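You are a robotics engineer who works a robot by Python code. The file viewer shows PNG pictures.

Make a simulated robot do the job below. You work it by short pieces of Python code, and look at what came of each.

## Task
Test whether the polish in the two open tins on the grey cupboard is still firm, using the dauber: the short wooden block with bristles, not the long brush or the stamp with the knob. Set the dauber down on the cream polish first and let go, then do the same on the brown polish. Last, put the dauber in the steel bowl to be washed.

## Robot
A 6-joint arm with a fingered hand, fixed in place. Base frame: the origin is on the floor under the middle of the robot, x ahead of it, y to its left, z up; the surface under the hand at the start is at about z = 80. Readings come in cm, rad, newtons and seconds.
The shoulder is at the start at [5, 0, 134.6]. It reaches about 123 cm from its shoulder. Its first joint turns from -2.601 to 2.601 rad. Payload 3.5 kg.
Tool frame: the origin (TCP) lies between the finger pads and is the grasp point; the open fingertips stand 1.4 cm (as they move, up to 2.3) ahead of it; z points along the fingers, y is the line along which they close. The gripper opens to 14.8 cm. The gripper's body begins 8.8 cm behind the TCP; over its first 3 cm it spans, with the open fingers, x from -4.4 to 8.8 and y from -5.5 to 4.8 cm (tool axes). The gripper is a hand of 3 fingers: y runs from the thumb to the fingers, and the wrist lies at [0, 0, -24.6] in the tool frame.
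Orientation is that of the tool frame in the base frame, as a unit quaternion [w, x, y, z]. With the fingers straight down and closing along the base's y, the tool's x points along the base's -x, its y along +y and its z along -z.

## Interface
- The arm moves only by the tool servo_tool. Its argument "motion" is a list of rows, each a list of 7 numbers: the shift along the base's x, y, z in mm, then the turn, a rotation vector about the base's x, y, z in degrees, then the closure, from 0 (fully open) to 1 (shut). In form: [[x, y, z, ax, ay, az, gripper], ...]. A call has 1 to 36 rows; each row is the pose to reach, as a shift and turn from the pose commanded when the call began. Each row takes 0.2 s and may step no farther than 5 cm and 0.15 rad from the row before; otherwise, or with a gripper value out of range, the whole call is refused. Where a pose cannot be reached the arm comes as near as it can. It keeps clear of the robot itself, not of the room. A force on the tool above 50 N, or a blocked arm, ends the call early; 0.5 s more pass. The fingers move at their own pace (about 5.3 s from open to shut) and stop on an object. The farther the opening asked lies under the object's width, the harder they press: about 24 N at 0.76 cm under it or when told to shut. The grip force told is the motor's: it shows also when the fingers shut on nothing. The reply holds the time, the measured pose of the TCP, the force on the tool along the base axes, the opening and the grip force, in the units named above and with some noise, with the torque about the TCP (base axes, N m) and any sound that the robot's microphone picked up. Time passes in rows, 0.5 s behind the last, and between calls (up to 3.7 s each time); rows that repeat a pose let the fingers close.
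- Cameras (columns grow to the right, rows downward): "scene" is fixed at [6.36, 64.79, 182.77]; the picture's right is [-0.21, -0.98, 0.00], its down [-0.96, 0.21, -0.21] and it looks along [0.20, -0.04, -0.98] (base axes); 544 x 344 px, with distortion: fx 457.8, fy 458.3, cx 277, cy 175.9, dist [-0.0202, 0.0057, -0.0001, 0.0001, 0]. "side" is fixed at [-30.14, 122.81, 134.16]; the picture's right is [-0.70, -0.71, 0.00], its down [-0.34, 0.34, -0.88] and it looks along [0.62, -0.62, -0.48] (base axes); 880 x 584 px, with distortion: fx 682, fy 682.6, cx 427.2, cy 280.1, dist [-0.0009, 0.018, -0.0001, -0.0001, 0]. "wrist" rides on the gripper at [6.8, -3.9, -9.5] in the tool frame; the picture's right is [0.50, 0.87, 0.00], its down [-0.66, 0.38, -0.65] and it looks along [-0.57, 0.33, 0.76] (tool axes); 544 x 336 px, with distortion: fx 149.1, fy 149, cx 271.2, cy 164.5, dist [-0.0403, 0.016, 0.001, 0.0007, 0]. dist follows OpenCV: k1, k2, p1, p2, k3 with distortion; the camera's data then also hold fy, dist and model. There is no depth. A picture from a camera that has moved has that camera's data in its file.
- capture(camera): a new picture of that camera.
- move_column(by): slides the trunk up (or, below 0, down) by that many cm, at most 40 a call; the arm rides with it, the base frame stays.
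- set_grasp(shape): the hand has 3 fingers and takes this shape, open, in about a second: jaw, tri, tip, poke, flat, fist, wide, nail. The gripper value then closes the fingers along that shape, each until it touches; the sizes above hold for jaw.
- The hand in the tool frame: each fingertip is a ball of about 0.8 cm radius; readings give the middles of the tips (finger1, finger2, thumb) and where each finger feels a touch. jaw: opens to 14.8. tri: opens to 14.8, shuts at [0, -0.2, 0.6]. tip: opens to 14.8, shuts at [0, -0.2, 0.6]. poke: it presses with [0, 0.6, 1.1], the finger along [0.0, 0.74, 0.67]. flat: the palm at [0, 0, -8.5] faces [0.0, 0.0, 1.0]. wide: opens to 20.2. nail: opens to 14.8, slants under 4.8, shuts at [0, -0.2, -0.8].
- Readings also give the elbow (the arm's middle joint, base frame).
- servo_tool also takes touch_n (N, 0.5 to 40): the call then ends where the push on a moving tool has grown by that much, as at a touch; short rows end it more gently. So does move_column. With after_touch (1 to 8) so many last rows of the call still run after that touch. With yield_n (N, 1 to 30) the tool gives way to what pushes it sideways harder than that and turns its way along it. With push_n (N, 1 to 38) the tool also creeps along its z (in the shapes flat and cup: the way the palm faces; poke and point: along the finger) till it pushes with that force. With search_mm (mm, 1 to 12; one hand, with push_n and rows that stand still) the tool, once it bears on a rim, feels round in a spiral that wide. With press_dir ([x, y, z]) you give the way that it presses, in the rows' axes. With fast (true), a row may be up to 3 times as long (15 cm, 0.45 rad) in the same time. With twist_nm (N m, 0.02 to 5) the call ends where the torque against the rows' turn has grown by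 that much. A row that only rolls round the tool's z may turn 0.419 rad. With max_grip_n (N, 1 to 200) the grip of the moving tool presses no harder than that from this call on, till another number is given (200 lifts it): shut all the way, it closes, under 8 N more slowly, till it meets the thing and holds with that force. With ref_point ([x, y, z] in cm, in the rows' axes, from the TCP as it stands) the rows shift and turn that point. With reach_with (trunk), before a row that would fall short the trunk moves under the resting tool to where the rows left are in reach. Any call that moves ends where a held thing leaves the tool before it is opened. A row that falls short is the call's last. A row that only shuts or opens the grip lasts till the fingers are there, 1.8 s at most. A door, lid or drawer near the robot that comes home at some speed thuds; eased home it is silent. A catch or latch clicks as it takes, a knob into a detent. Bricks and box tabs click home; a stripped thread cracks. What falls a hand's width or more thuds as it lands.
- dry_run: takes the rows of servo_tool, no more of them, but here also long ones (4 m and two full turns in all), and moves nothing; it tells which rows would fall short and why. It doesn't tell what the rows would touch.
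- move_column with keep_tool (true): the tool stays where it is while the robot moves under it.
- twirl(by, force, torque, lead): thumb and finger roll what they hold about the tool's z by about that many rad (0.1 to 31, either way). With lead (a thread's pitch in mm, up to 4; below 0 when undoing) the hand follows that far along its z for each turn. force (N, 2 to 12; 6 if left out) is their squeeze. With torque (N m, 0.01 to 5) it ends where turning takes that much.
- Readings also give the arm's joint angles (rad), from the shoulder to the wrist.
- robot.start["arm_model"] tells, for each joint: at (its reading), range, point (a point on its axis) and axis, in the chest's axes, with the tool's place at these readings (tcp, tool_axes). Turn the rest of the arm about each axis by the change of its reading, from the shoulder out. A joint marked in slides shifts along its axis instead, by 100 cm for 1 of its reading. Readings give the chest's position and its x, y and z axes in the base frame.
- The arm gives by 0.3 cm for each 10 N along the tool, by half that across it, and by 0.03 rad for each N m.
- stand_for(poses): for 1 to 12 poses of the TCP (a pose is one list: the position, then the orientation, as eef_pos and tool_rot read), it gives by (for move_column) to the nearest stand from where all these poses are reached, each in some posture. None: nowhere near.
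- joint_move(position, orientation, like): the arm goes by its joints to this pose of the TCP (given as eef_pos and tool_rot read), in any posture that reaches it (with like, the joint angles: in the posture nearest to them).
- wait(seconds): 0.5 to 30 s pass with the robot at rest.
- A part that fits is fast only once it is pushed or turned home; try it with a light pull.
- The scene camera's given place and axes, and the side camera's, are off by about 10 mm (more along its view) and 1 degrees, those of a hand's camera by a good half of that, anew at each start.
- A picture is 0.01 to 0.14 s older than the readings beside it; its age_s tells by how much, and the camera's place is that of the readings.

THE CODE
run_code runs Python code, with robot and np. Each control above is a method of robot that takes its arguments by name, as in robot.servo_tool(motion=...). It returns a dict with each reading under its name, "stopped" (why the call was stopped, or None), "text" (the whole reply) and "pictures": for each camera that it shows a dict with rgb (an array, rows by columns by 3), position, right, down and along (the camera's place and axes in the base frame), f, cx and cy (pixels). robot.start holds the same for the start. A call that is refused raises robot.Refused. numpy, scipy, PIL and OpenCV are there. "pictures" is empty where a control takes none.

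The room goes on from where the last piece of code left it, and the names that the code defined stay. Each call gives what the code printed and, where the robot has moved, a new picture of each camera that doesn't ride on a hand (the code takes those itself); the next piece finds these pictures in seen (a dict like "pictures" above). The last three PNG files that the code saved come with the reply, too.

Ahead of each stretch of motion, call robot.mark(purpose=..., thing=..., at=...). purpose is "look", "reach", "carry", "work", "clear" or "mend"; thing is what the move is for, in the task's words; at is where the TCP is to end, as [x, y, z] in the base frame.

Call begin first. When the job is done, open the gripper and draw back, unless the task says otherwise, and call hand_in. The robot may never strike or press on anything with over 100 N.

Request:
begin()

```text
The code runs in /workdir/runs/start0.
time_s: 0.0
eef_pos: [18.79, 70.77, 109.97]
tool_rot: [0.0, -0.001, 1.0, 0.0]
force: [-0.7, -0.2, 0.3]
torque: [-0.02, 0.0, 0.02]
width: 14.79
grip_force: 0.0
shape: jaw
fingertips: [[7.02, 4.05, 0.63], [-6.99, 4.12, 0.6], [-0.02, -8.21, 0.63]]
joint angles: [-1.377, 0.0, 0.122, 0.159, 0.0, -1.571, -0.194]
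elbow: [16.83, 61.01, 134.76]
trunk travel left (down, up): [-86.1, 10.9]
chest position: [0.08, 0.06, 134.62]
chest axes: [[1.0, 0.0, 0.0001], [0.0, 1.0, -0.0002], [-0.0001, 0.0002, 1.0]]
at 0 s; pictures: scene, side
```

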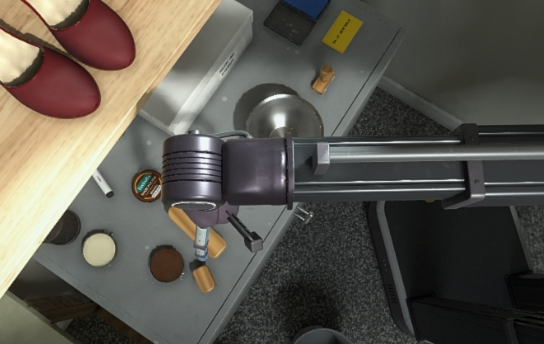

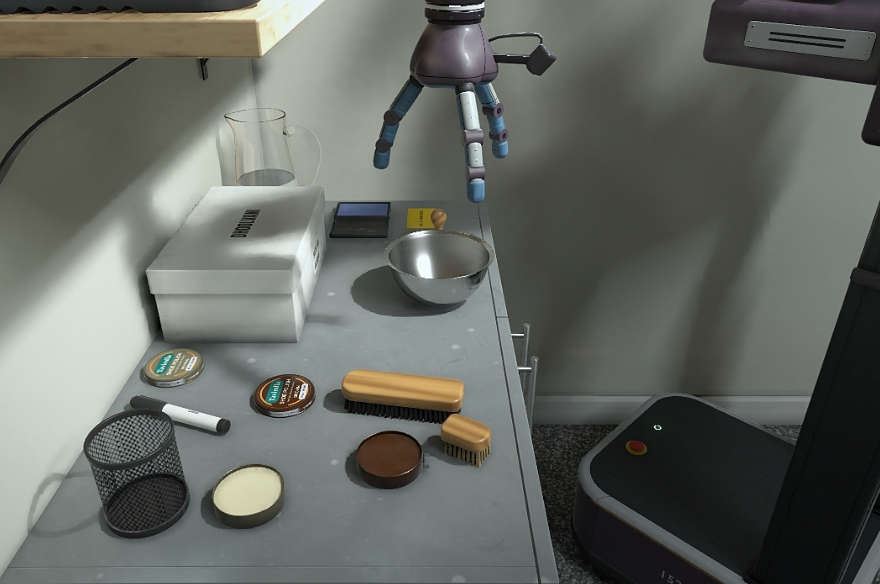

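```python
import cv2, json
from PIL import Image
s=robot.start
print(s.keys())
print(s['arm_model'])
P=s['pictures']
for k,v in P.items():
    print(k,{a:(b if a!='rgb' else b.shape) for a,b in v.items()})
w=robot.capture(camera='wrist')
print(w['text'])
W0=w['pictures']['wrist']
print({a:(b if a!='rgb' else b.shape) for a,b in W0.items()})
def crop(pic,box,sc,name):
    im=Image.fromarray(pic['rgb']).crop(box)
    im=im.resize((int(im.width*sc),int(im.height*sc)),Image.LANCZOS); im.save(name)
crop(P['scene'],(60,160,280,320),5,'a.png')
crop(P['side'],(190,350,520,550),4,'b.png')
crop(W0,(0,0,544,336),2,'c.png')
```

```text
dict_keys(['stopped', 'text', 'time_s', 'eef_pos', 'tool_rot', 'force', 'torque', 'width', 'grip_force', 'shape', 'fingertips', 'joint angles', 'elbow', 'trunk travel left (down, up)', 'chest position', 'chest axes', 'pictures', 'arm_model'])
{'at': [-1.37776, 0.0, 0.12235, 0.15813, 0.0, -1.5708, -0.19303], 'range': [[-2.56563, 2.56563], [0.0, 0.0], [0.0, 0.27925], [0.0, 0.27925], [-2.86234, 2.86234], [-2.00713, 2.00713], [-3.00197, 3.00197]], 'point': [[5.01, -0.02, -10.99], [5.01, -0.02, 0.01], [13.5, 43.4, 0.01], [16.92, 60.87, 0.02], [16.92, 60.87, 0.02], [18.83, 70.69, 0.02], [18.83, 70.69, -6.48]], 'axis': [[-0.0001, 0.0002, -1.0], [0.0, 0.0, 0.0], [0.1919, 0.9814, 0.0002], [0.1919, 0.9814, 0.0002], [0.1919, 0.9814, 0.0002], [0.9814, -0.1919, 0.0], [0.0, 0.0001, -1.0]], 'slides': [False, False, True, True, False, False, False], 'tcp': [18.83, 70.69, -24.55], 'tool_axes': [[-1.0, 0.0, 0.0], [0.0, 1.0, 0.0001], [0.0, 0.0001, -1.0]]}
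scene {'position': array([  6.36,  64.79, 182.77]), 'right': array([-0.2101, -0.9777,  0.    ]), 'down': array([-0.9568,  0.2056, -0.2056]), 'along': array([ 0.201 , -0.0432, -0.9786]), 'f': 457.8, 'cx': 277.0, 'cy': 175.9, 'fy': 458.3, 'dist': array([-0.0202,  0.0057, -0.0001,  0.0001,  0.    ]), 'model': 'radial', 'age_s': 0.101, 'rgb': (344, 544, 3)}
wrist {'position': array([ 12.13,  66.68, 119.41]), 'right': array([-5.00e-01,  8.66e-01, -7.00e-04]), 'down': array([0.6542, 0.3782, 0.655 ]), 'along': array([ 0.5675,  0.327 , -0.7557]), 'f': 149.1, 'cx': 271.2, 'cy': 164.5, 'fy': 149.0, 'dist': array([-0.0403,  0.016 ,  0.001 ,  0.0007,  0.    ]), 'model': 'radial', 'age_s': 0.034, 'rgb': (336, 544, 3)}
side {'position': array([-30.14, 122.81, 134.16]), 'right': array([-0.7045, -0.7098,  0.    ]), 'down': array([-0.3426,  0.3401, -0.8757]), 'along': array([ 0.6216, -0.6169, -0.4828]), 'f': 682.0, 'cx': 427.2, 'cy': 280.1, 'fy': 682.6, 'dist': array([-0.0009,  0.018 , -0.0001, -0.0001,  0.    ]), 'model': 'radial', 'age_s': 0.078, 'rgb': (584, 880, 3)}
taken
{'position': array([ 12.13,  66.68, 119.41]), 'right': array([-5.00e-01,  8.66e-01, -7.00e-04]), 'down': array([0.6542, 0.3782, 0.655 ]), 'along': array([ 0.5675,  0.327 , -0.7557]), 'f': 149.1, 'cx': 271.2, 'cy': 164.5, 'fy': 149.0, 'dist': array([-0.0403,  0.016 ,  0.001 ,  0.0007,  0.    ]), 'model': 'radial', 'age_s': 0.034, 'rgb': (336, 544, 3)}
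at 0 s; pictures: a.png, b.png, c.png
```

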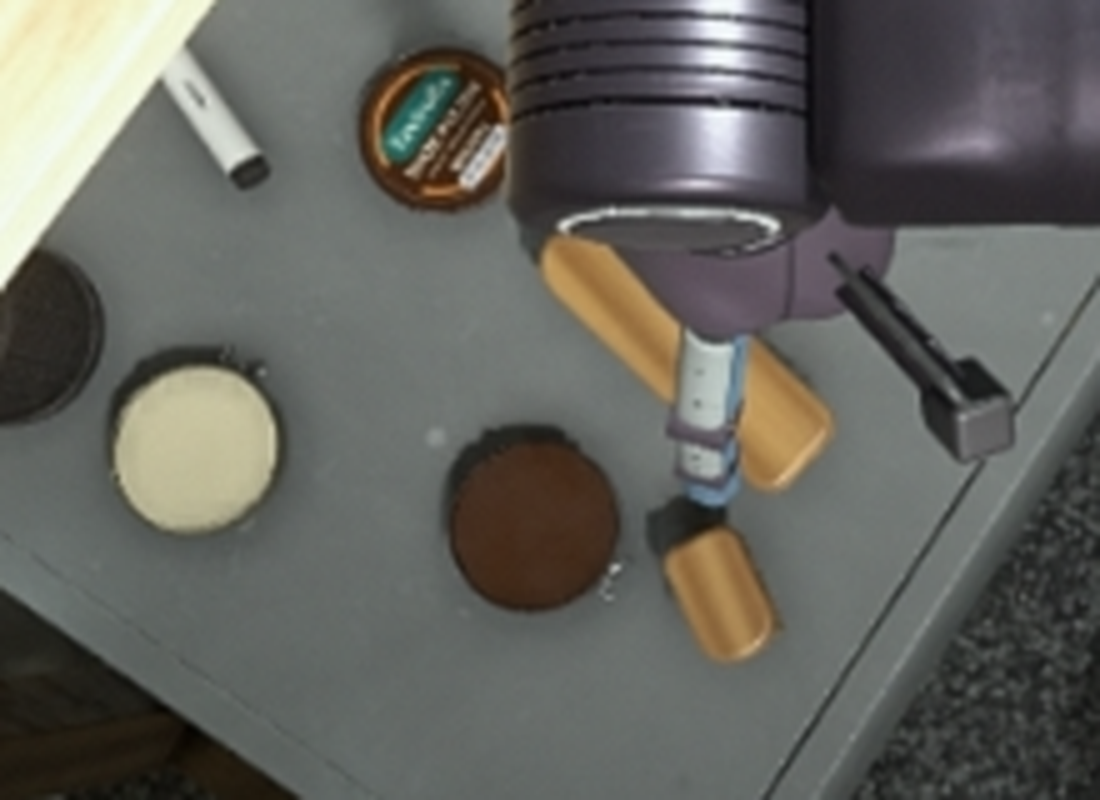

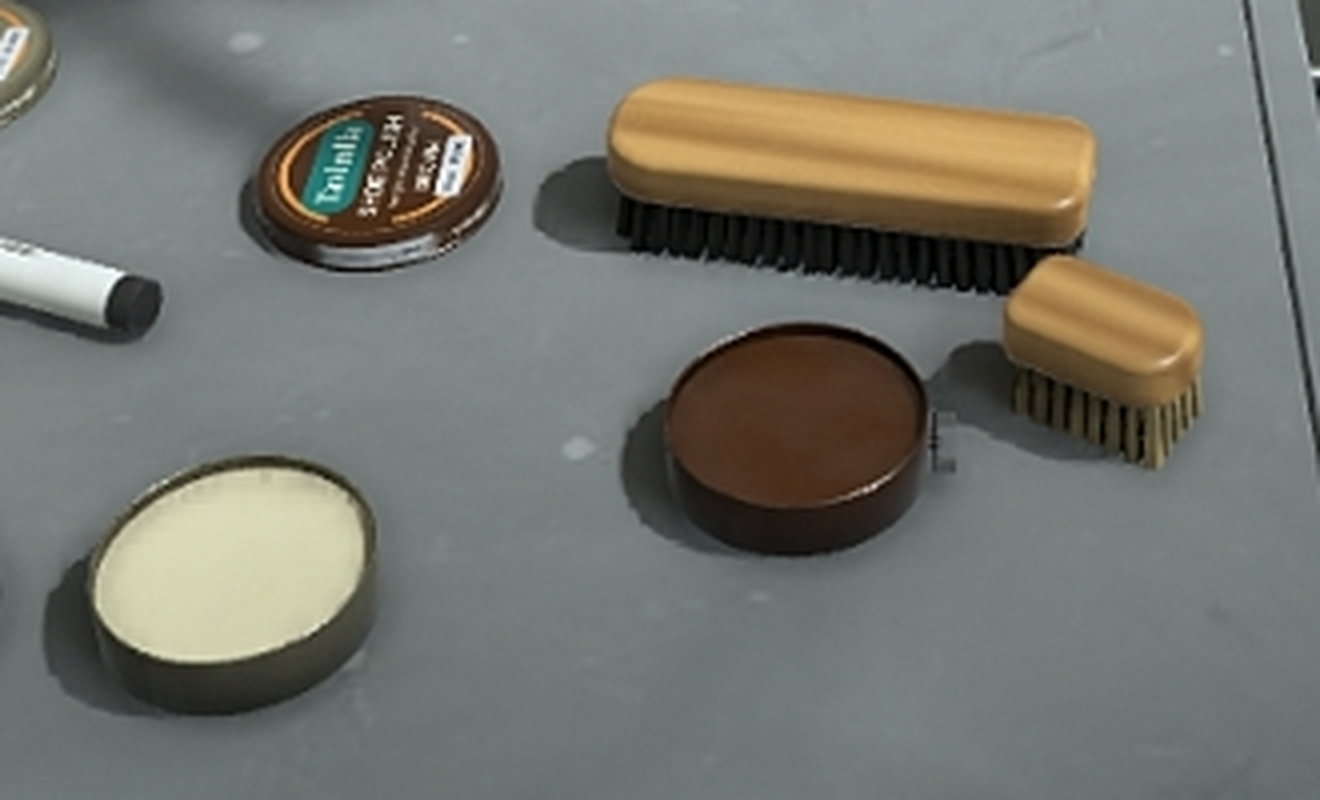

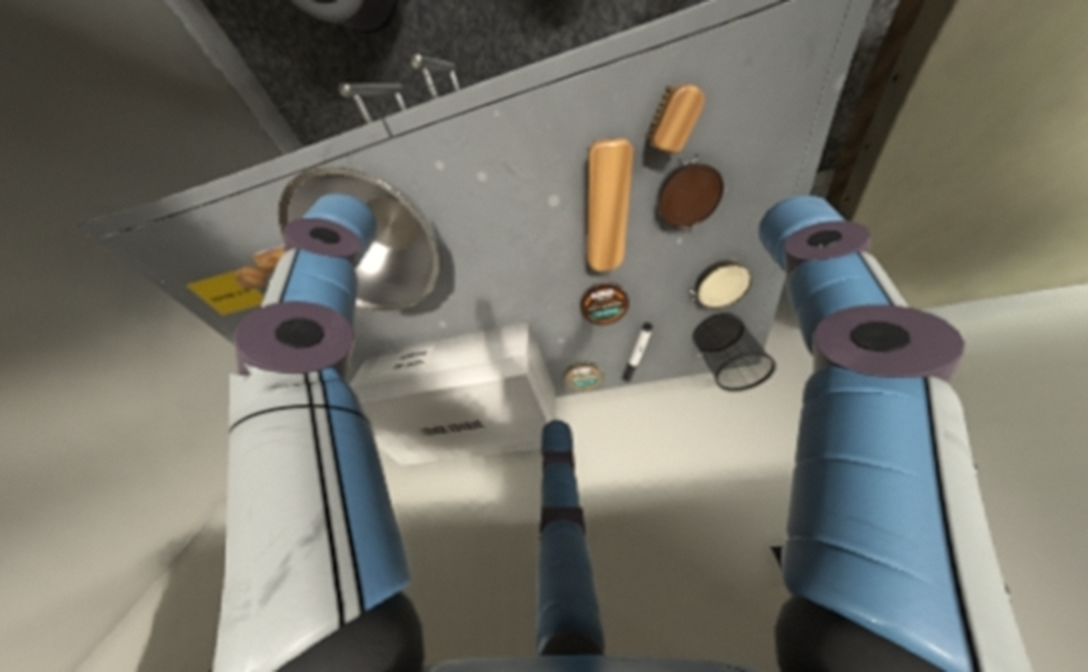

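```python
def avg(cam,n=6):
    ps=[robot.capture(camera=cam)['pictures'][cam] for i in range(n)]
    p=dict(ps[-1]); p['rgb']=np.mean([q['rgb'].astype(float) for q in ps],0).round().astype(np.uint8)
    for k in ('position','right','down','along'): p[k]=np.mean([q[k] for q in ps],0)
    return p
SC=avg('scene'); SD=avg('side'); W0=avg('wrist')
from PIL import ImageDraw
def crop(pic,box,sc,name,grid=10,pts=None):
    im=Image.fromarray(pic['rgb']).crop(box)
    im=im.resize((int(im.width*sc),int(im.height*sc)),Image.BICUBIC)
    d=ImageDraw.Draw(im)
    if grid:
        for x in range((box[0]//grid+1)*grid,box[2],grid):
            X=(x-box[0]+.5)*sc; d.line([X,0,X,8],fill=(255,0,0)); d.text((X-8,10),str(x),fill=(255,255,0))
        for y in range((box[1]//grid+1)*grid,box[3],grid):
            Y=(y-box[1]+.5)*sc; d.line([0,Y,8,Y],fill=(255,0,0)); d.text((10,Y-5),str(y),fill=(255,255,0))
    if pts is not None:
        for p in pts:
            X=(p[0]-box[0]+.5)*sc;Y=(p[1]-box[1]+.5)*sc
            d.ellipse([X-1.5,Y-1.5,X+1.5,Y+1.5],fill=(255,0,255))
    im.save(name)
def K(p): return np.array([[p['f'],0,p['cx']],[0,p['fy'],p['cy']],[0,0,1.]])
def RM(p): return np.array([p['right'],p['down'],p['along']])
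def ray(p,uv):
    n=cv2.undistortPointsIter(np.array([[uv]],float),K(p),np.array(p['dist'],float),None,None,(3,100,1e-9))[0,0]
    d=RM(p).T@np.array([n[0],n[1],1]); return d/np.linalg.norm(d)
def proj(p,X):
    X=np.atleast_2d(np.array(X,float)); c=(X-p['position'])@RM(p).T
    return cv2.projectPoints(c,np.zeros(3),np.zeros(3),K(p),np.array(p['dist'],float))[0][:,0]
def onz(p,uv,z):
    d=ray(p,uv); return p['position']+d*(z-p['position'][2])/d[2]
def tri(obs):
    A=np.zeros((3,3));b=np.zeros(3)
    for p,uv in obs:
        d=ray(p,uv);M=np.eye(3)-np.outer(d,d);A+=M;b+=M@p['position']
    X=np.linalg.solve(A,b)
    return X.round(2),[(proj(p,X)[0]-uv).round(1) for p,uv in obs]
print('dauber',tri([(SC,(203.5,278)),(SD,(465.5,428)),(W0,(341,58))]))
print('brown',tri([(SC,(166.3,264.3)),(SD,(389,453.5)),(W0,(345,97))]))
print('cream',tri([(SC,(98.5,249.5)),(SD,(247.5,490)),(W0,(362,142))]))
print('bowl',tri([(SC,(286,130)),(SD,(440,254)),(W0,(180,119))]))
crop(SC,(130,0,420,240),4,'a.png',20)
crop(SD,(320,130,560,400),4,'b.png',20)
crop(W0,(80,10,420,230),4,'c.png',20)
```

```text
dauber (array([ 7.93, 79.86, 84.35]), [array([1.8, 2. ]), array([-4.6, -1. ]), array([-0.3,  0.3])])
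brown (array([12.53, 87.24, 82.51]), [array([2.7, 1.4]), array([-6.5, -1.2]), array([ 0.5, -0.3])])
cream (array([ 18.71, 100.99,  82.74]), [array([3.1, 1.2]), array([-8.4, -2.3]), array([ 0.5, -0.7])])
bowl (array([34.96, 55.97, 87.36]), [array([3. , 1.9]), array([-2.4, -0.4]), array([1.3, 1.6])])
at 0 s; pictures: a.png, b.png, c.png
```

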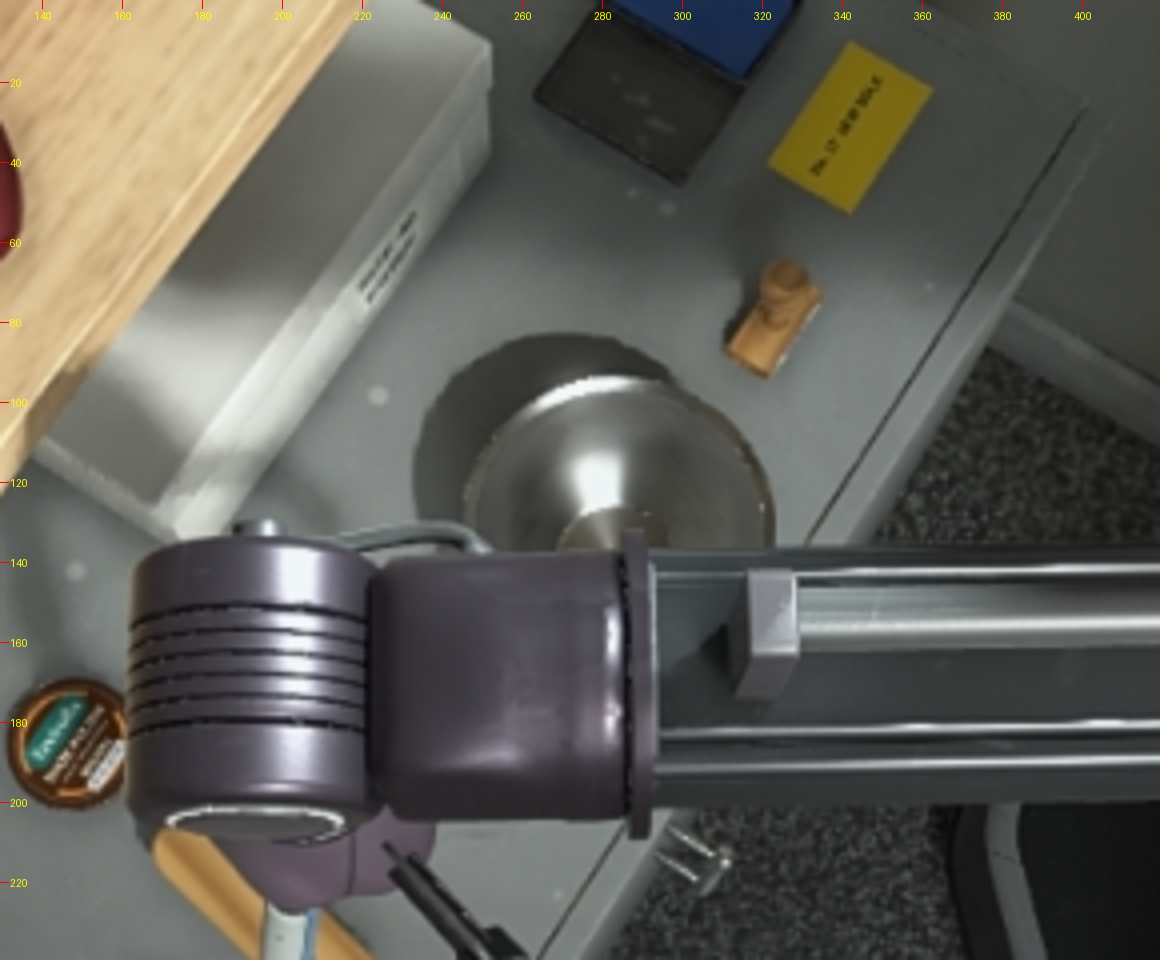

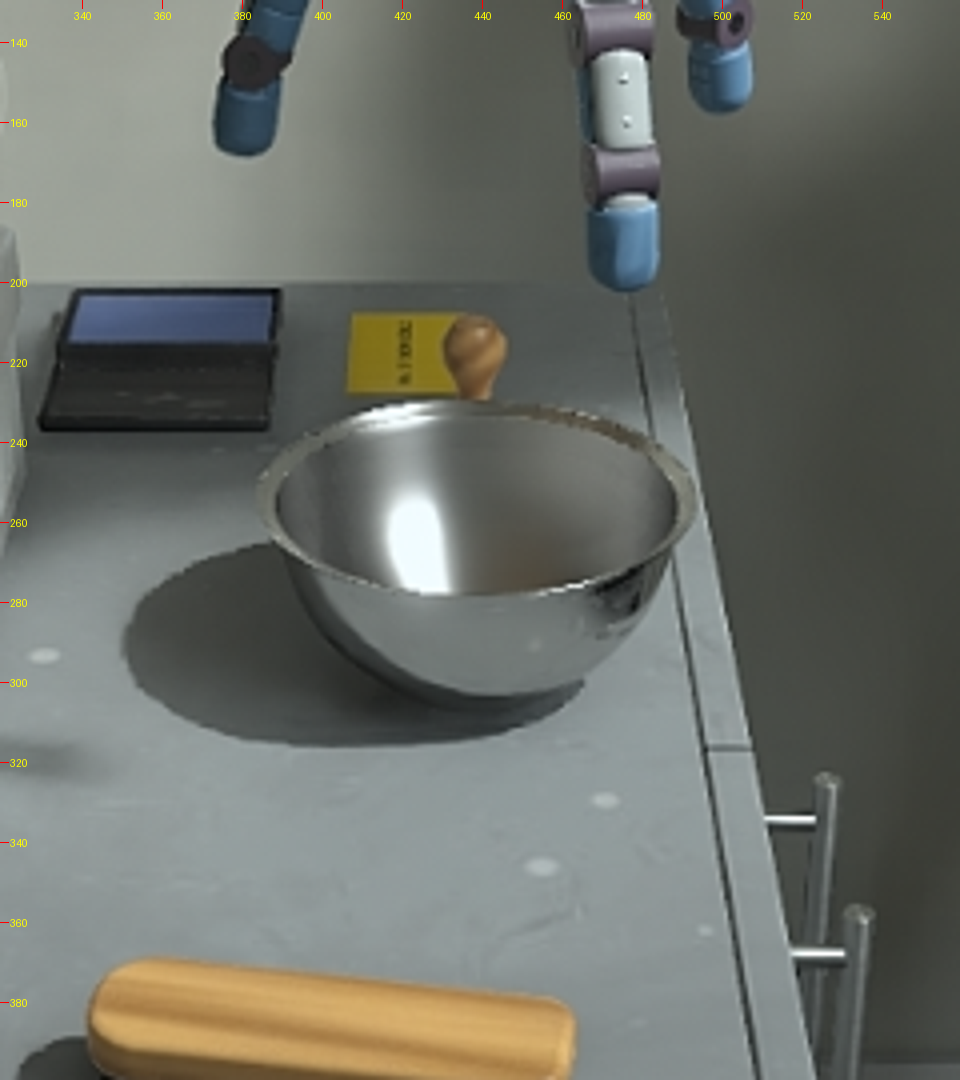

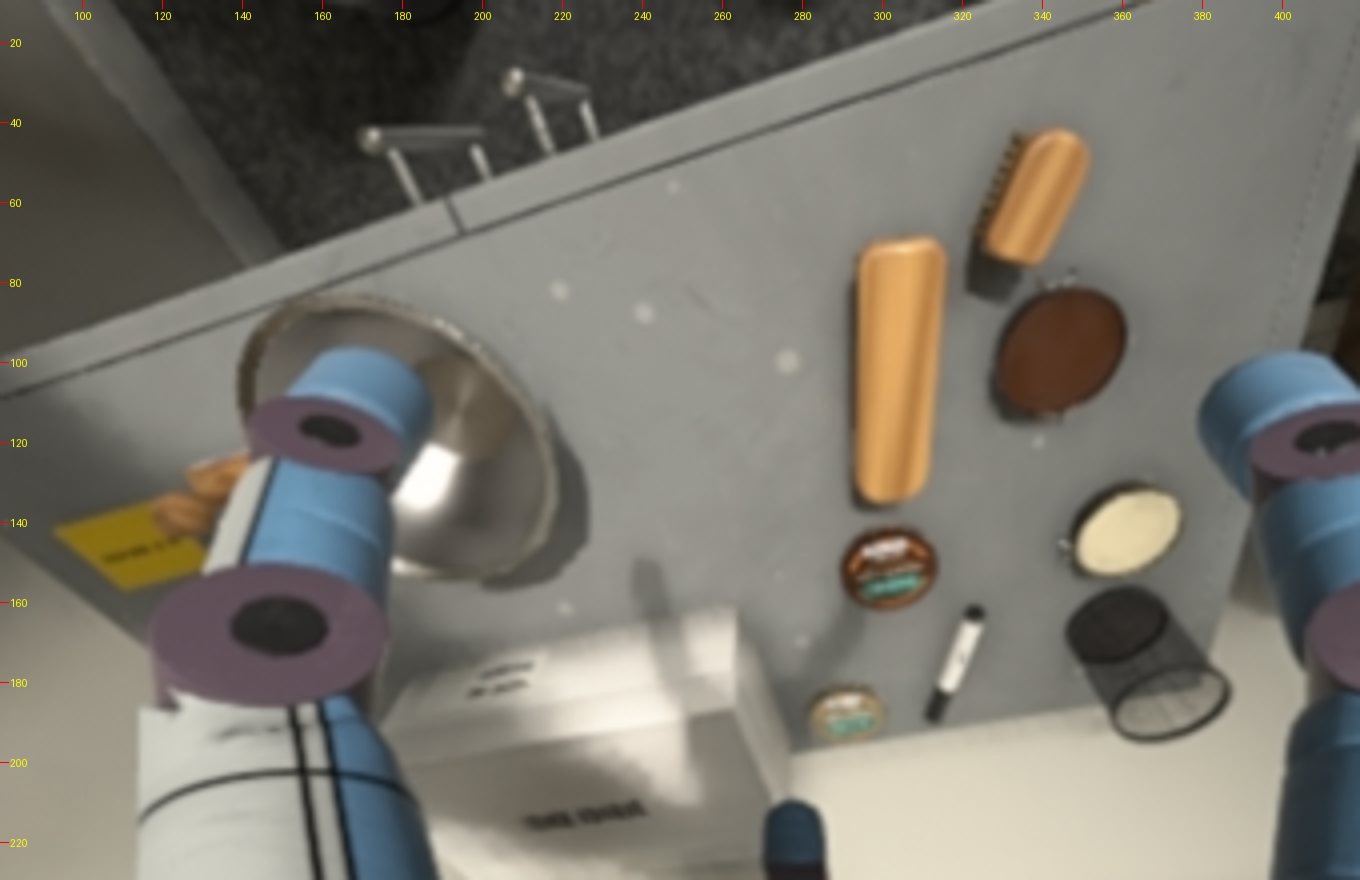

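```python
from scipy.spatial.transform import Rotation as Rot
from scipy.optimize import least_squares
def Rq(q): return Rot.from_quat([q[1],q[2],q[3],q[0]])
def tips(r): return np.array(r['eef_pos'])+Rq(r['tool_rot']).apply(np.array(r['fingertips']))
T0=tips(s); print(T0, proj(SD,T0), proj(SC,T0), proj(W0,T0))
def spot(p,uv,rx=4,ry=4):
    g=p['rgb'].astype(float).mean(2); u,v=int(round(uv[0])),int(round(uv[1]))
    a=g[v-ry:v+ry+1,u-rx:u+rx+1]; bg=np.median(np.r_[a[0],a[-1],a[:,0],a[:,-1]])
    w=np.clip(a-bg-0.3*(a.max()-bg),0,None); Y,X=np.mgrid[v-ry:v+ry+1,u-rx:u+rx+1]
    return (round((w*X).sum()/w.sum(),2),round((w*Y).sum()/w.sum(),2))
pts={
'A':{'SC':spot(SC,(223.5,98.3)),'SD':spot(SD,(330.5,293.3),6),'W0':spot(W0,(220.8,161.5),3,3)},
'B':{'SC':spot(SC,(148.2,142.2)),'SD':spot(SD,(251,360.2),6),'W0':spot(W0,(279.8,169.8),3,3)},
'C':{'SC':spot(SC,(146.7,246.8),2,3),'SD':spot(SD,(333.9,461.4),6,5),'W0':spot(W0,(339,119.8),3,2)},
'D':{'SC':spot(SC,(269,223.1),3,3),'SD':spot(SD,(496,362),3,3),'W0':spot(W0,(247.8,56),3,3)},
'E':{'SD':spot(SD,(471,329.5),6),'W0':spot(W0,(219.5,82.1))},
'F':{'SD':spot(SD,(455,346.1),6),'W0':spot(W0,(240.6,87.7))},
'y1':{'SC':(341.8,9.7),'SD':(407.3,207.5),'W0':(111,157.3)},
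'y2':{'SC':(321.3,40.5),'SD':(406,227.8)},
'y3':{'SC':(362.8,21.8),'W0':(92.5,141.5)},
'knob':{'SC':(326,70),'SD':(438.3,216)},
'lid':{'SC':(147.7,185),'SD':(285,391.8),'W0':(302,151.8)},
'h1':{'SD':(534.3,358),'W0':(208,29.7),'SC':(310.5,214.5)},
'h2':{'SD':(526.3,324.5),'W0':(172.2,44.5)},
}
print(pts)
crop(SD,(360,100,530,220),7,'a.png',10,proj(SD,T0))
crop(SC,(170,220,240,305),12,'b.png',10,proj(SC,T0))
crop(W0,(120,80,440,250),4,'c.png',20,proj(W0,T0))
```

```text
[[ 11.76191405  74.80595191 109.34      ]
 [ 25.77174603  74.90397175 109.37      ]
 [ 18.82641994  62.56005642 109.34      ]] [[473.10726169 189.8132868 ]
 [379.03730297 157.13647103]
 [498.05160109 146.88265398]] [[208.08478192 251.58548021]
 [192.14285838 167.36675813]
 [274.30122367 192.58448753]] [[376.3487227  109.92344432]
 [273.75174403 209.51980426]
 [170.9805654  109.86041346]]
{'A': {'SC': (np.float64(224.11), np.float64(98.48)), 'SD': (np.float64(330.64), np.float64(293.47)), 'W0': (np.float64(220.74), np.float64(161.54))}, 'B': {'SC': (np.float64(148.81), np.float64(142.17)), 'SD': (np.float64(251.43), np.float64(359.7)), 'W0': (np.float64(279.61), np.float64(169.41))}, 'C': {'SC': (np.float64(146.78), np.float64(246.96)), 'SD': (np.float64(333.99), np.float64(461.6)), 'W0': (np.float64(339.16), np.float64(120.12))}, 'D': {'SC': (np.float64(269.1), np.float64(223.19)), 'SD': (np.float64(495.85), np.float64(362.19)), 'W0': (np.float64(247.87), np.float64(56.24))}, 'E': {'SD': (np.float64(470.79), np.float64(329.58)), 'W0': (np.float64(219.42), np.float64(82.19))}, 'F': {'SD': (np.float64(455.04), np.float64(346.29)), 'W0': (np.float64(240.56), np.float64(87.82))}, 'y1': {'SC': (341.8, 9.7), 'SD': (407.3, 207.5), 'W0': (111, 157.3)}, 'y2': {'SC': (321.3, 40.5), 'SD': (406, 227.8)}, 'y3': {'SC':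 (362.8, 21.8), 'W0': (92.5, 141.5)}, 'knob': {'SC': (326, 70), 'SD': (438.3, 216)}, 'lid': {'SC': (147.7, 185), 'SD': (285, 391.8), 'W0': (302, 151.8)}, 'h1': {'SD': (534.3, 358), 'W0': (208, 29.7), 'SC': (310.5, 214.5)}, 'h2': {'SD': (526.3, 324.5), 'W0': (172.2, 44.5)}}
at 0 s; pictures: a.png, b.png, c.png
```

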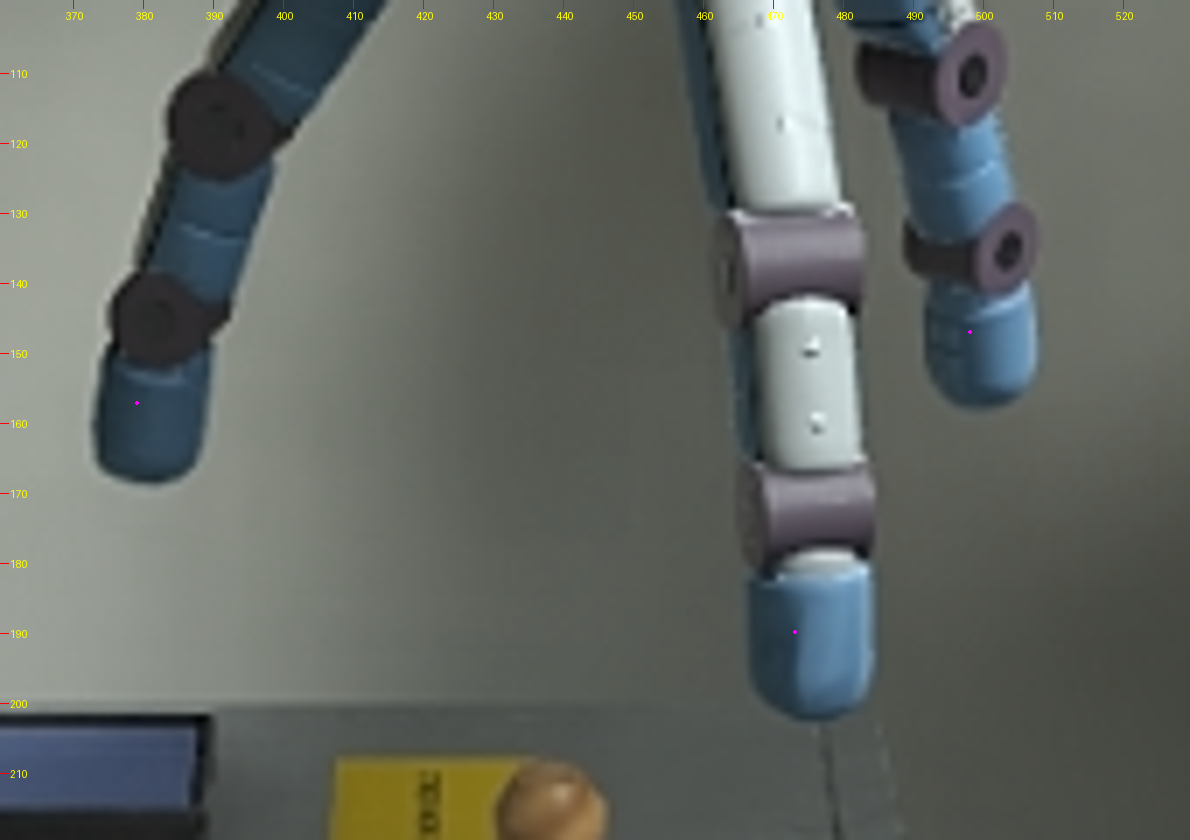

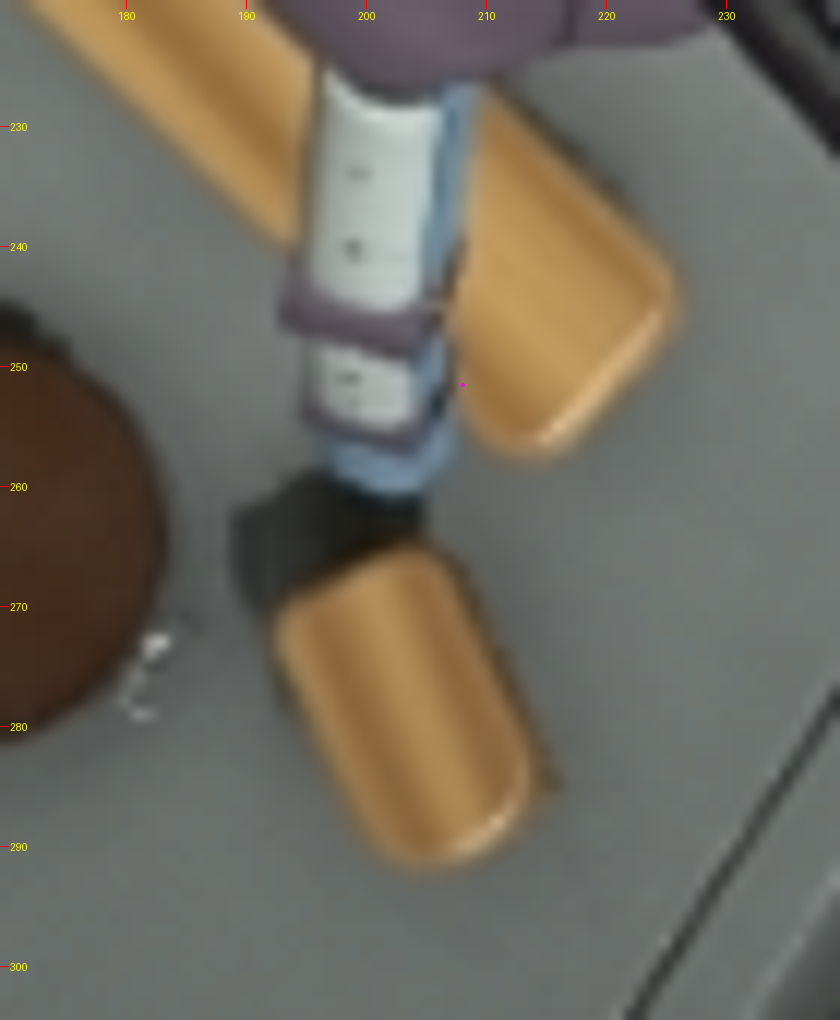

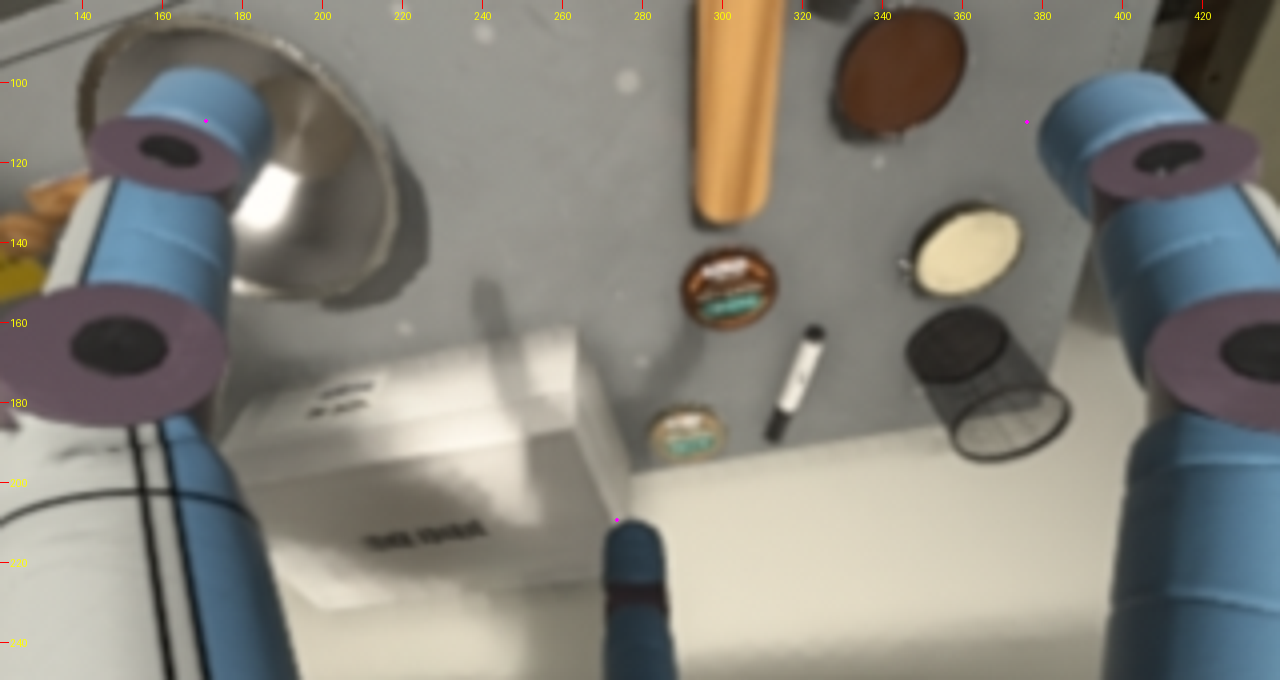

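```python
pics={'SC':SC,'SD':SD,'W0':W0}
camof={'SC':0,'SD':1,'W0':2}
known=[('SD',T0[0],(475.5,193.7),.7),('SD',T0[1],(380.6,161),.7),('SD',T0[2],(499.5,150.3),.7),
('SC',T0[0],(202,255.3),.8),('W0',T0[0],(394.5,112),2.5),('W0',T0[1],(277.8,216),1.5),('W0',T0[2],(173,109),2.5)]
flat=['A','B','C','D','E','F','y1','y2','y3']
def corr(p,c):
    q=dict(p); R=RM(p); q['position']=p['position']+R.T@c[:3]
    R2=Rot.from_rotvec(c[3:6]).as_matrix()@R
    q['right'],q['down'],q['along']=R2; return q
def BA():
    names=list(pts)
    x0=np.r_[np.zeros(18),80,np.concatenate([tri([(pics[k],uv) for k,uv in pts[n].items()])[0] for n in names])]
    def f(x):
        C=x[:18].reshape(3,6); cp={k:corr(p,C[camof[k]]) for k,p in pics.items()}; r=[]
        for i in range(3):
            m=.6 if i==2 else 1
            r+=list(C[i,:3]/(m*np.array([.8,.8,1.3])))+list(C[i,3:]/(m*.014))
        r.append((x[18]-80)/1.)
        for j,n in enumerate(names):
            X=x[19+3*j:22+3*j]
            for k,uv in pts[n].items(): r+=list((proj(cp[k],X)[0]-uv)/(.35 if len(n)==1 else .8))
            if n in flat: r.append((X[2]-x[18])/.03)
        for k,X,uv,sg in known: r+=list((proj(cp[k],X)[0]-uv)/sg)
        return np.array(r)
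    o=least_squares(f,x0); x=o.x
    sd=np.sqrt(np.diag(np.linalg.inv(o.jac.T@o.jac)))
    print('cost',o.cost,len(o.fun),'max',np.abs(o.fun).max(),'table',x[18],sd[18]); print(x[:18].reshape(3,6).round(3))
    for j,n in enumerate(names): print(n,x[19+3*j:22+3*j].round(2),sd[19+3*j:22+3*j].round(2))
    print(o.fun[-2*len(known):].round(1))
    return x[:18].reshape(3,6),x[18]
C,ZT=BA()
sc,sd,w0=corr(SC,C[0]),corr(SD,C[1]),corr(W0,C[2])
print('dauber',tri([(sc,(203.3,278.3)),(sd,(465.5,428)),(w0,(340,58))]))
print('brown',tri([(sc,(166.3,264.3)),(sd,(389,453.5)),(w0,(345,97))]))
print('cream',tri([(sc,(98.5,249.5)),(sd,(247.5,490)),(w0,(361.5,142))]))
crop(SD,(345,400,505,500),8,'a.png',10)
crop(SD,(195,450,305,540),9,'b.png',10)
crop(SC,(70,220,230,300),8,'c.png',10)
```

```text
cost 8.707379439331872 108 max 1.5532480719443487 table 80.23495435439283 0.22990492437136342
[[-1.750e-01 -2.400e-01  1.215e+00 -0.000e+00 -1.300e-02  0.000e+00]
 [-2.070e-01 -1.800e-01  5.400e-02 -3.000e-03  1.000e-03 -5.000e-03]
 [-5.360e-01 -2.750e-01  8.030e-01 -1.300e-02  3.000e-03  5.000e-03]]
A [48.19 67.24 80.23] [0.3  0.19 0.23]
B [41.36 86.11 80.24] [0.27 0.16 0.23]
C [17.91 90.28 80.24] [0.15 0.15 0.23]
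D [17.36 63.07 80.23] [0.13 0.14 0.23]
E [25.19 59.42 80.23] [0.17 0.17 0.23]
F [23.87 64.19 80.23] [0.15 0.15 0.23]
y1 [65.02 34.49 80.24] [0.5  0.42 0.23]
y2 [57.97 41.45 80.24] [0.43 0.36 0.23]
y3 [60.66 30.26 80.23] [0.49 0.46 0.23]
knob [47.44 43.5  86.56] [0.38 0.35 0.31]
lid [31.12 87.61 81.23] [0.24 0.17 0.27]
h1 [17.91 53.18 75.66] [0.2  0.24 0.34]
h2 [24.53 46.68 75.64] [0.29 0.37 0.42]
[-0.1 -0.   0.5  0.4  0.5  0.1 -0.1 -0.6 -0.2  0.1  0.7  0.1 -0.3  0.9]
dauber (array([ 8.49, 78.9 , 83.85]), [array([0.2, 0.9]), array([ 0.8, -0.1]), array([-0.7,  1.5])])
brown (array([13.06, 86.29, 81.97]), [array([0.4, 0.8]), array([0.3, 0.2]), array([-0.4,  1. ])])
cream (array([ 19.32, 100.05,  81.9 ]), [array([0.3, 0.3]), array([1., 1.]), array([-0.2,  0.8])])
at 0 s; pictures: a.png, b.png, c.png
```

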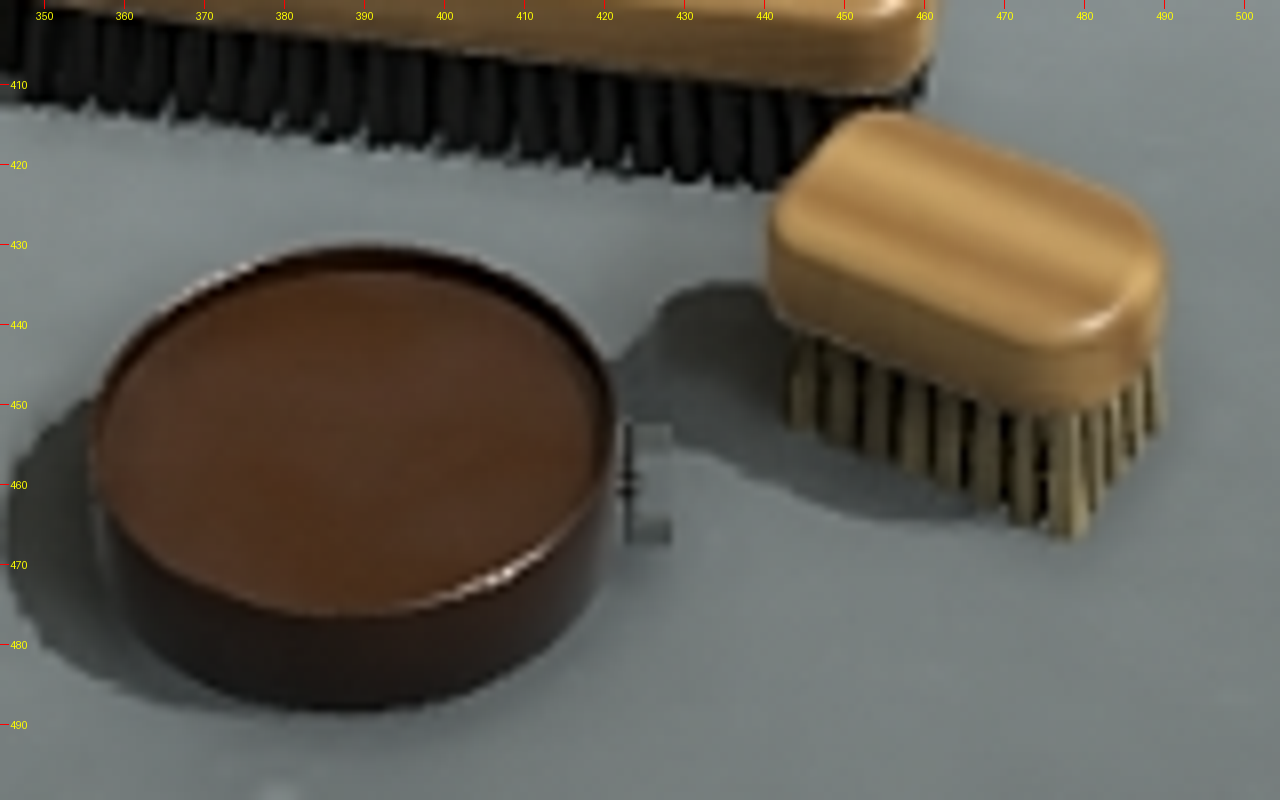

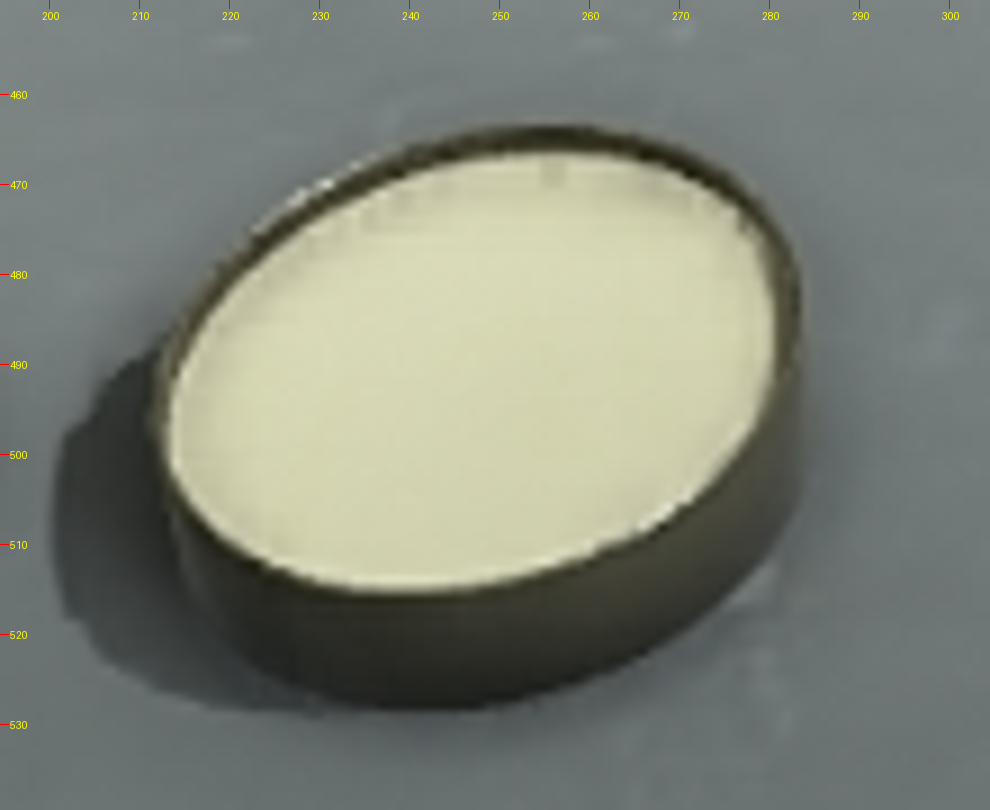

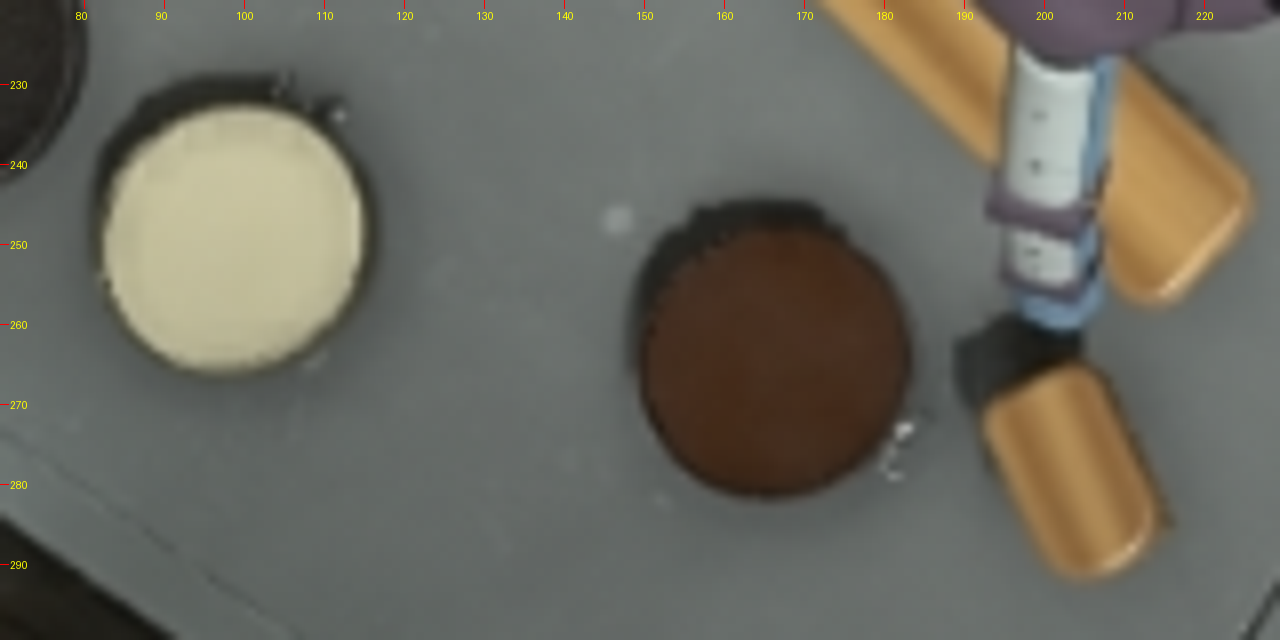

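```python
def circ(c,r,z,n=60):
    t=np.linspace(0,2*np.pi,n,endpoint=False); return np.c_[c[0]+r*np.cos(t),c[1]+r*np.sin(t),np.full(n,z)]
def fitc(obs,x0):
    def f(x): return [np.linalg.norm(onz(p,uv,x[2])[:2]-x[:2])-x[3] for p,L in obs for uv in L]
    o=least_squares(f,x0); return o.x.round(2),np.abs(o.fun).max().round(2)
BR=fitc([(sd,[(390,430),(421.3,451),(355.7,455),(387,476.7),(410,470)]),(sc,[(183.5,264),(165.5,281.8),(149.2,265.5),(166.5,247.3)])],[13,86,82,3.7]);print('brown',BR)
CR=fitc([(sd,[(255,463.3),(283.3,484),(211.5,496),(239,516),(230,469.8),(269,507.5)]),(sc,[(81.5,250.5),(97.5,267),(115.5,248),(99.5,231.8)])],[19,100,82,3.7]);print('cream',CR)
print('brown base',onz(sd,(388,488.3),ZT),np.linalg.norm(onz(sd,(388,488.3),ZT)[:2]-BR[0][:2]))
print('cream base',np.linalg.norm(onz(sd,(242,528.3),ZT)[:2]-CR[0][:2]))
BW=fitc([(sd,[(383.5,253),(493.7,254),(438,229),(438,278.5)]),(sc,[(284,93),(323.2,131),(245.3,130)]),(w0,[(138.5,106),(166,82.5),(219,129),(196,154.5)])],[35,56,87,8]);print('bowl',BW)
for n,uv in dict(a=(443,453),b=(478.5,467),c=(490,453)).items(): print('bristle',n,onz(sd,uv,ZT).round(2))
for uv in [(192.3,272),(200,288.5),(207.3,267.5),(214,282),(198,266.8),(209.5,291)]: print(onz(sc,uv,83.4).round(2))
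print('brush',[onz(sc,uv,83.5).round(1) for uv in [(213.5,258),(226,244),(194,240),(168,213)]])
print('cup top',[onz(sd,uv,90).round(1) for uv in [(84,448),(174,424),(140,410),(120,462)]], 'base',[onz(sd,uv,ZT).round(1) for uv in [(137,537),(189,495)]],onz(sc,(63,227),ZT))
# shelf edge: from the two views
def plane(p,a,b):
    n=np.cross(ray(p,a),ray(p,b)); return n/np.linalg.norm(n),p['position']
n,o=plane(sc,(0,297),(221,0))
for uv in [(260,56),(325,0),(258,24)]:
    d=ray(sd,uv); print('shelf',(sd['position']+d*(n@(o-sd['position']))/(n@d)).round(1))
def box(c,ang,l,w,z):
    u=np.array([np.cos(ang),np.sin(ang)]);v=np.array([-u[1],u[0]]);o=[]
    for t in np.linspace(-1,1,12):
        for a,b in [(t,1),(t,-1),(1,t),(-1,t)]: o.append(np.r_[np.array(c[:2])+u*a*l/2+v*b*w/2,z])
    return np.array(o)
D=np.array([8.5,78.9]);DA=np.radians(13)
M=np.r_[box(D,DA,5.4,3.2,83.8),box(D,DA,5.2,3.0,ZT),circ(BR[0],BR[0][3],BR[0][2])]
crop(SD,(345,400,505,500),8,'a.png',10,proj(sd,M))
crop(SC,(140,235,230,300),12,'b.png',10,proj(sc,M))
crop(W0,(300,30,380,120),10,'c.png',10,proj(w0,M))
```

```text
brown (array([13.19, 86.31, 82.1 ,  3.62]), np.float64(0.06))
cream (array([ 19.42, 100.02,  82.15,   3.64]), np.float64(0.1))
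brown base [10.70751651 88.67782552 80.23495435] 3.4306445354937076
cream base 3.4012803119713695
bowl (array([35.2 , 55.89, 88.09,  8.4 ]), np.float64(0.11))
bristle a [10.27 80.73 80.23]
bristle b [ 5.98 79.56 80.23]
bristle c [ 6.51 76.99 80.23]
[10.43 80.99 83.4 ]
[ 6.78 80.02 83.4 ]
[10.68 77.74 83.4 ]
[ 7.46 76.92 83.4 ]
[11.24 79.63 83.4 ]
[ 5.86 78.18 83.4 ]
brush [array([12.3, 76.1, 83.5]), array([14.7, 73. , 83.5]), array([16.9, 79.4, 83.5]), array([23.8, 83.9, 83.5])]
cup top [array([ 27.3, 111.5,  90. ]), array([ 24.5, 104. ,  90. ]), array([ 28.9, 105.4,  90. ]), array([ 23.1, 109.9,  90. ])] base [array([ 23.4, 110.3,  80.2]), array([ 24.8, 104. ,  80.2])] [ 26.12986278 107.70385804  80.23495435]
shelf [  6.4 100.6 126.7]
shelf [ 27.   80.1 126.5]
shelf [  2.8 102.7 129. ]
at 0 s; pictures: a.png, b.png, c.png
```

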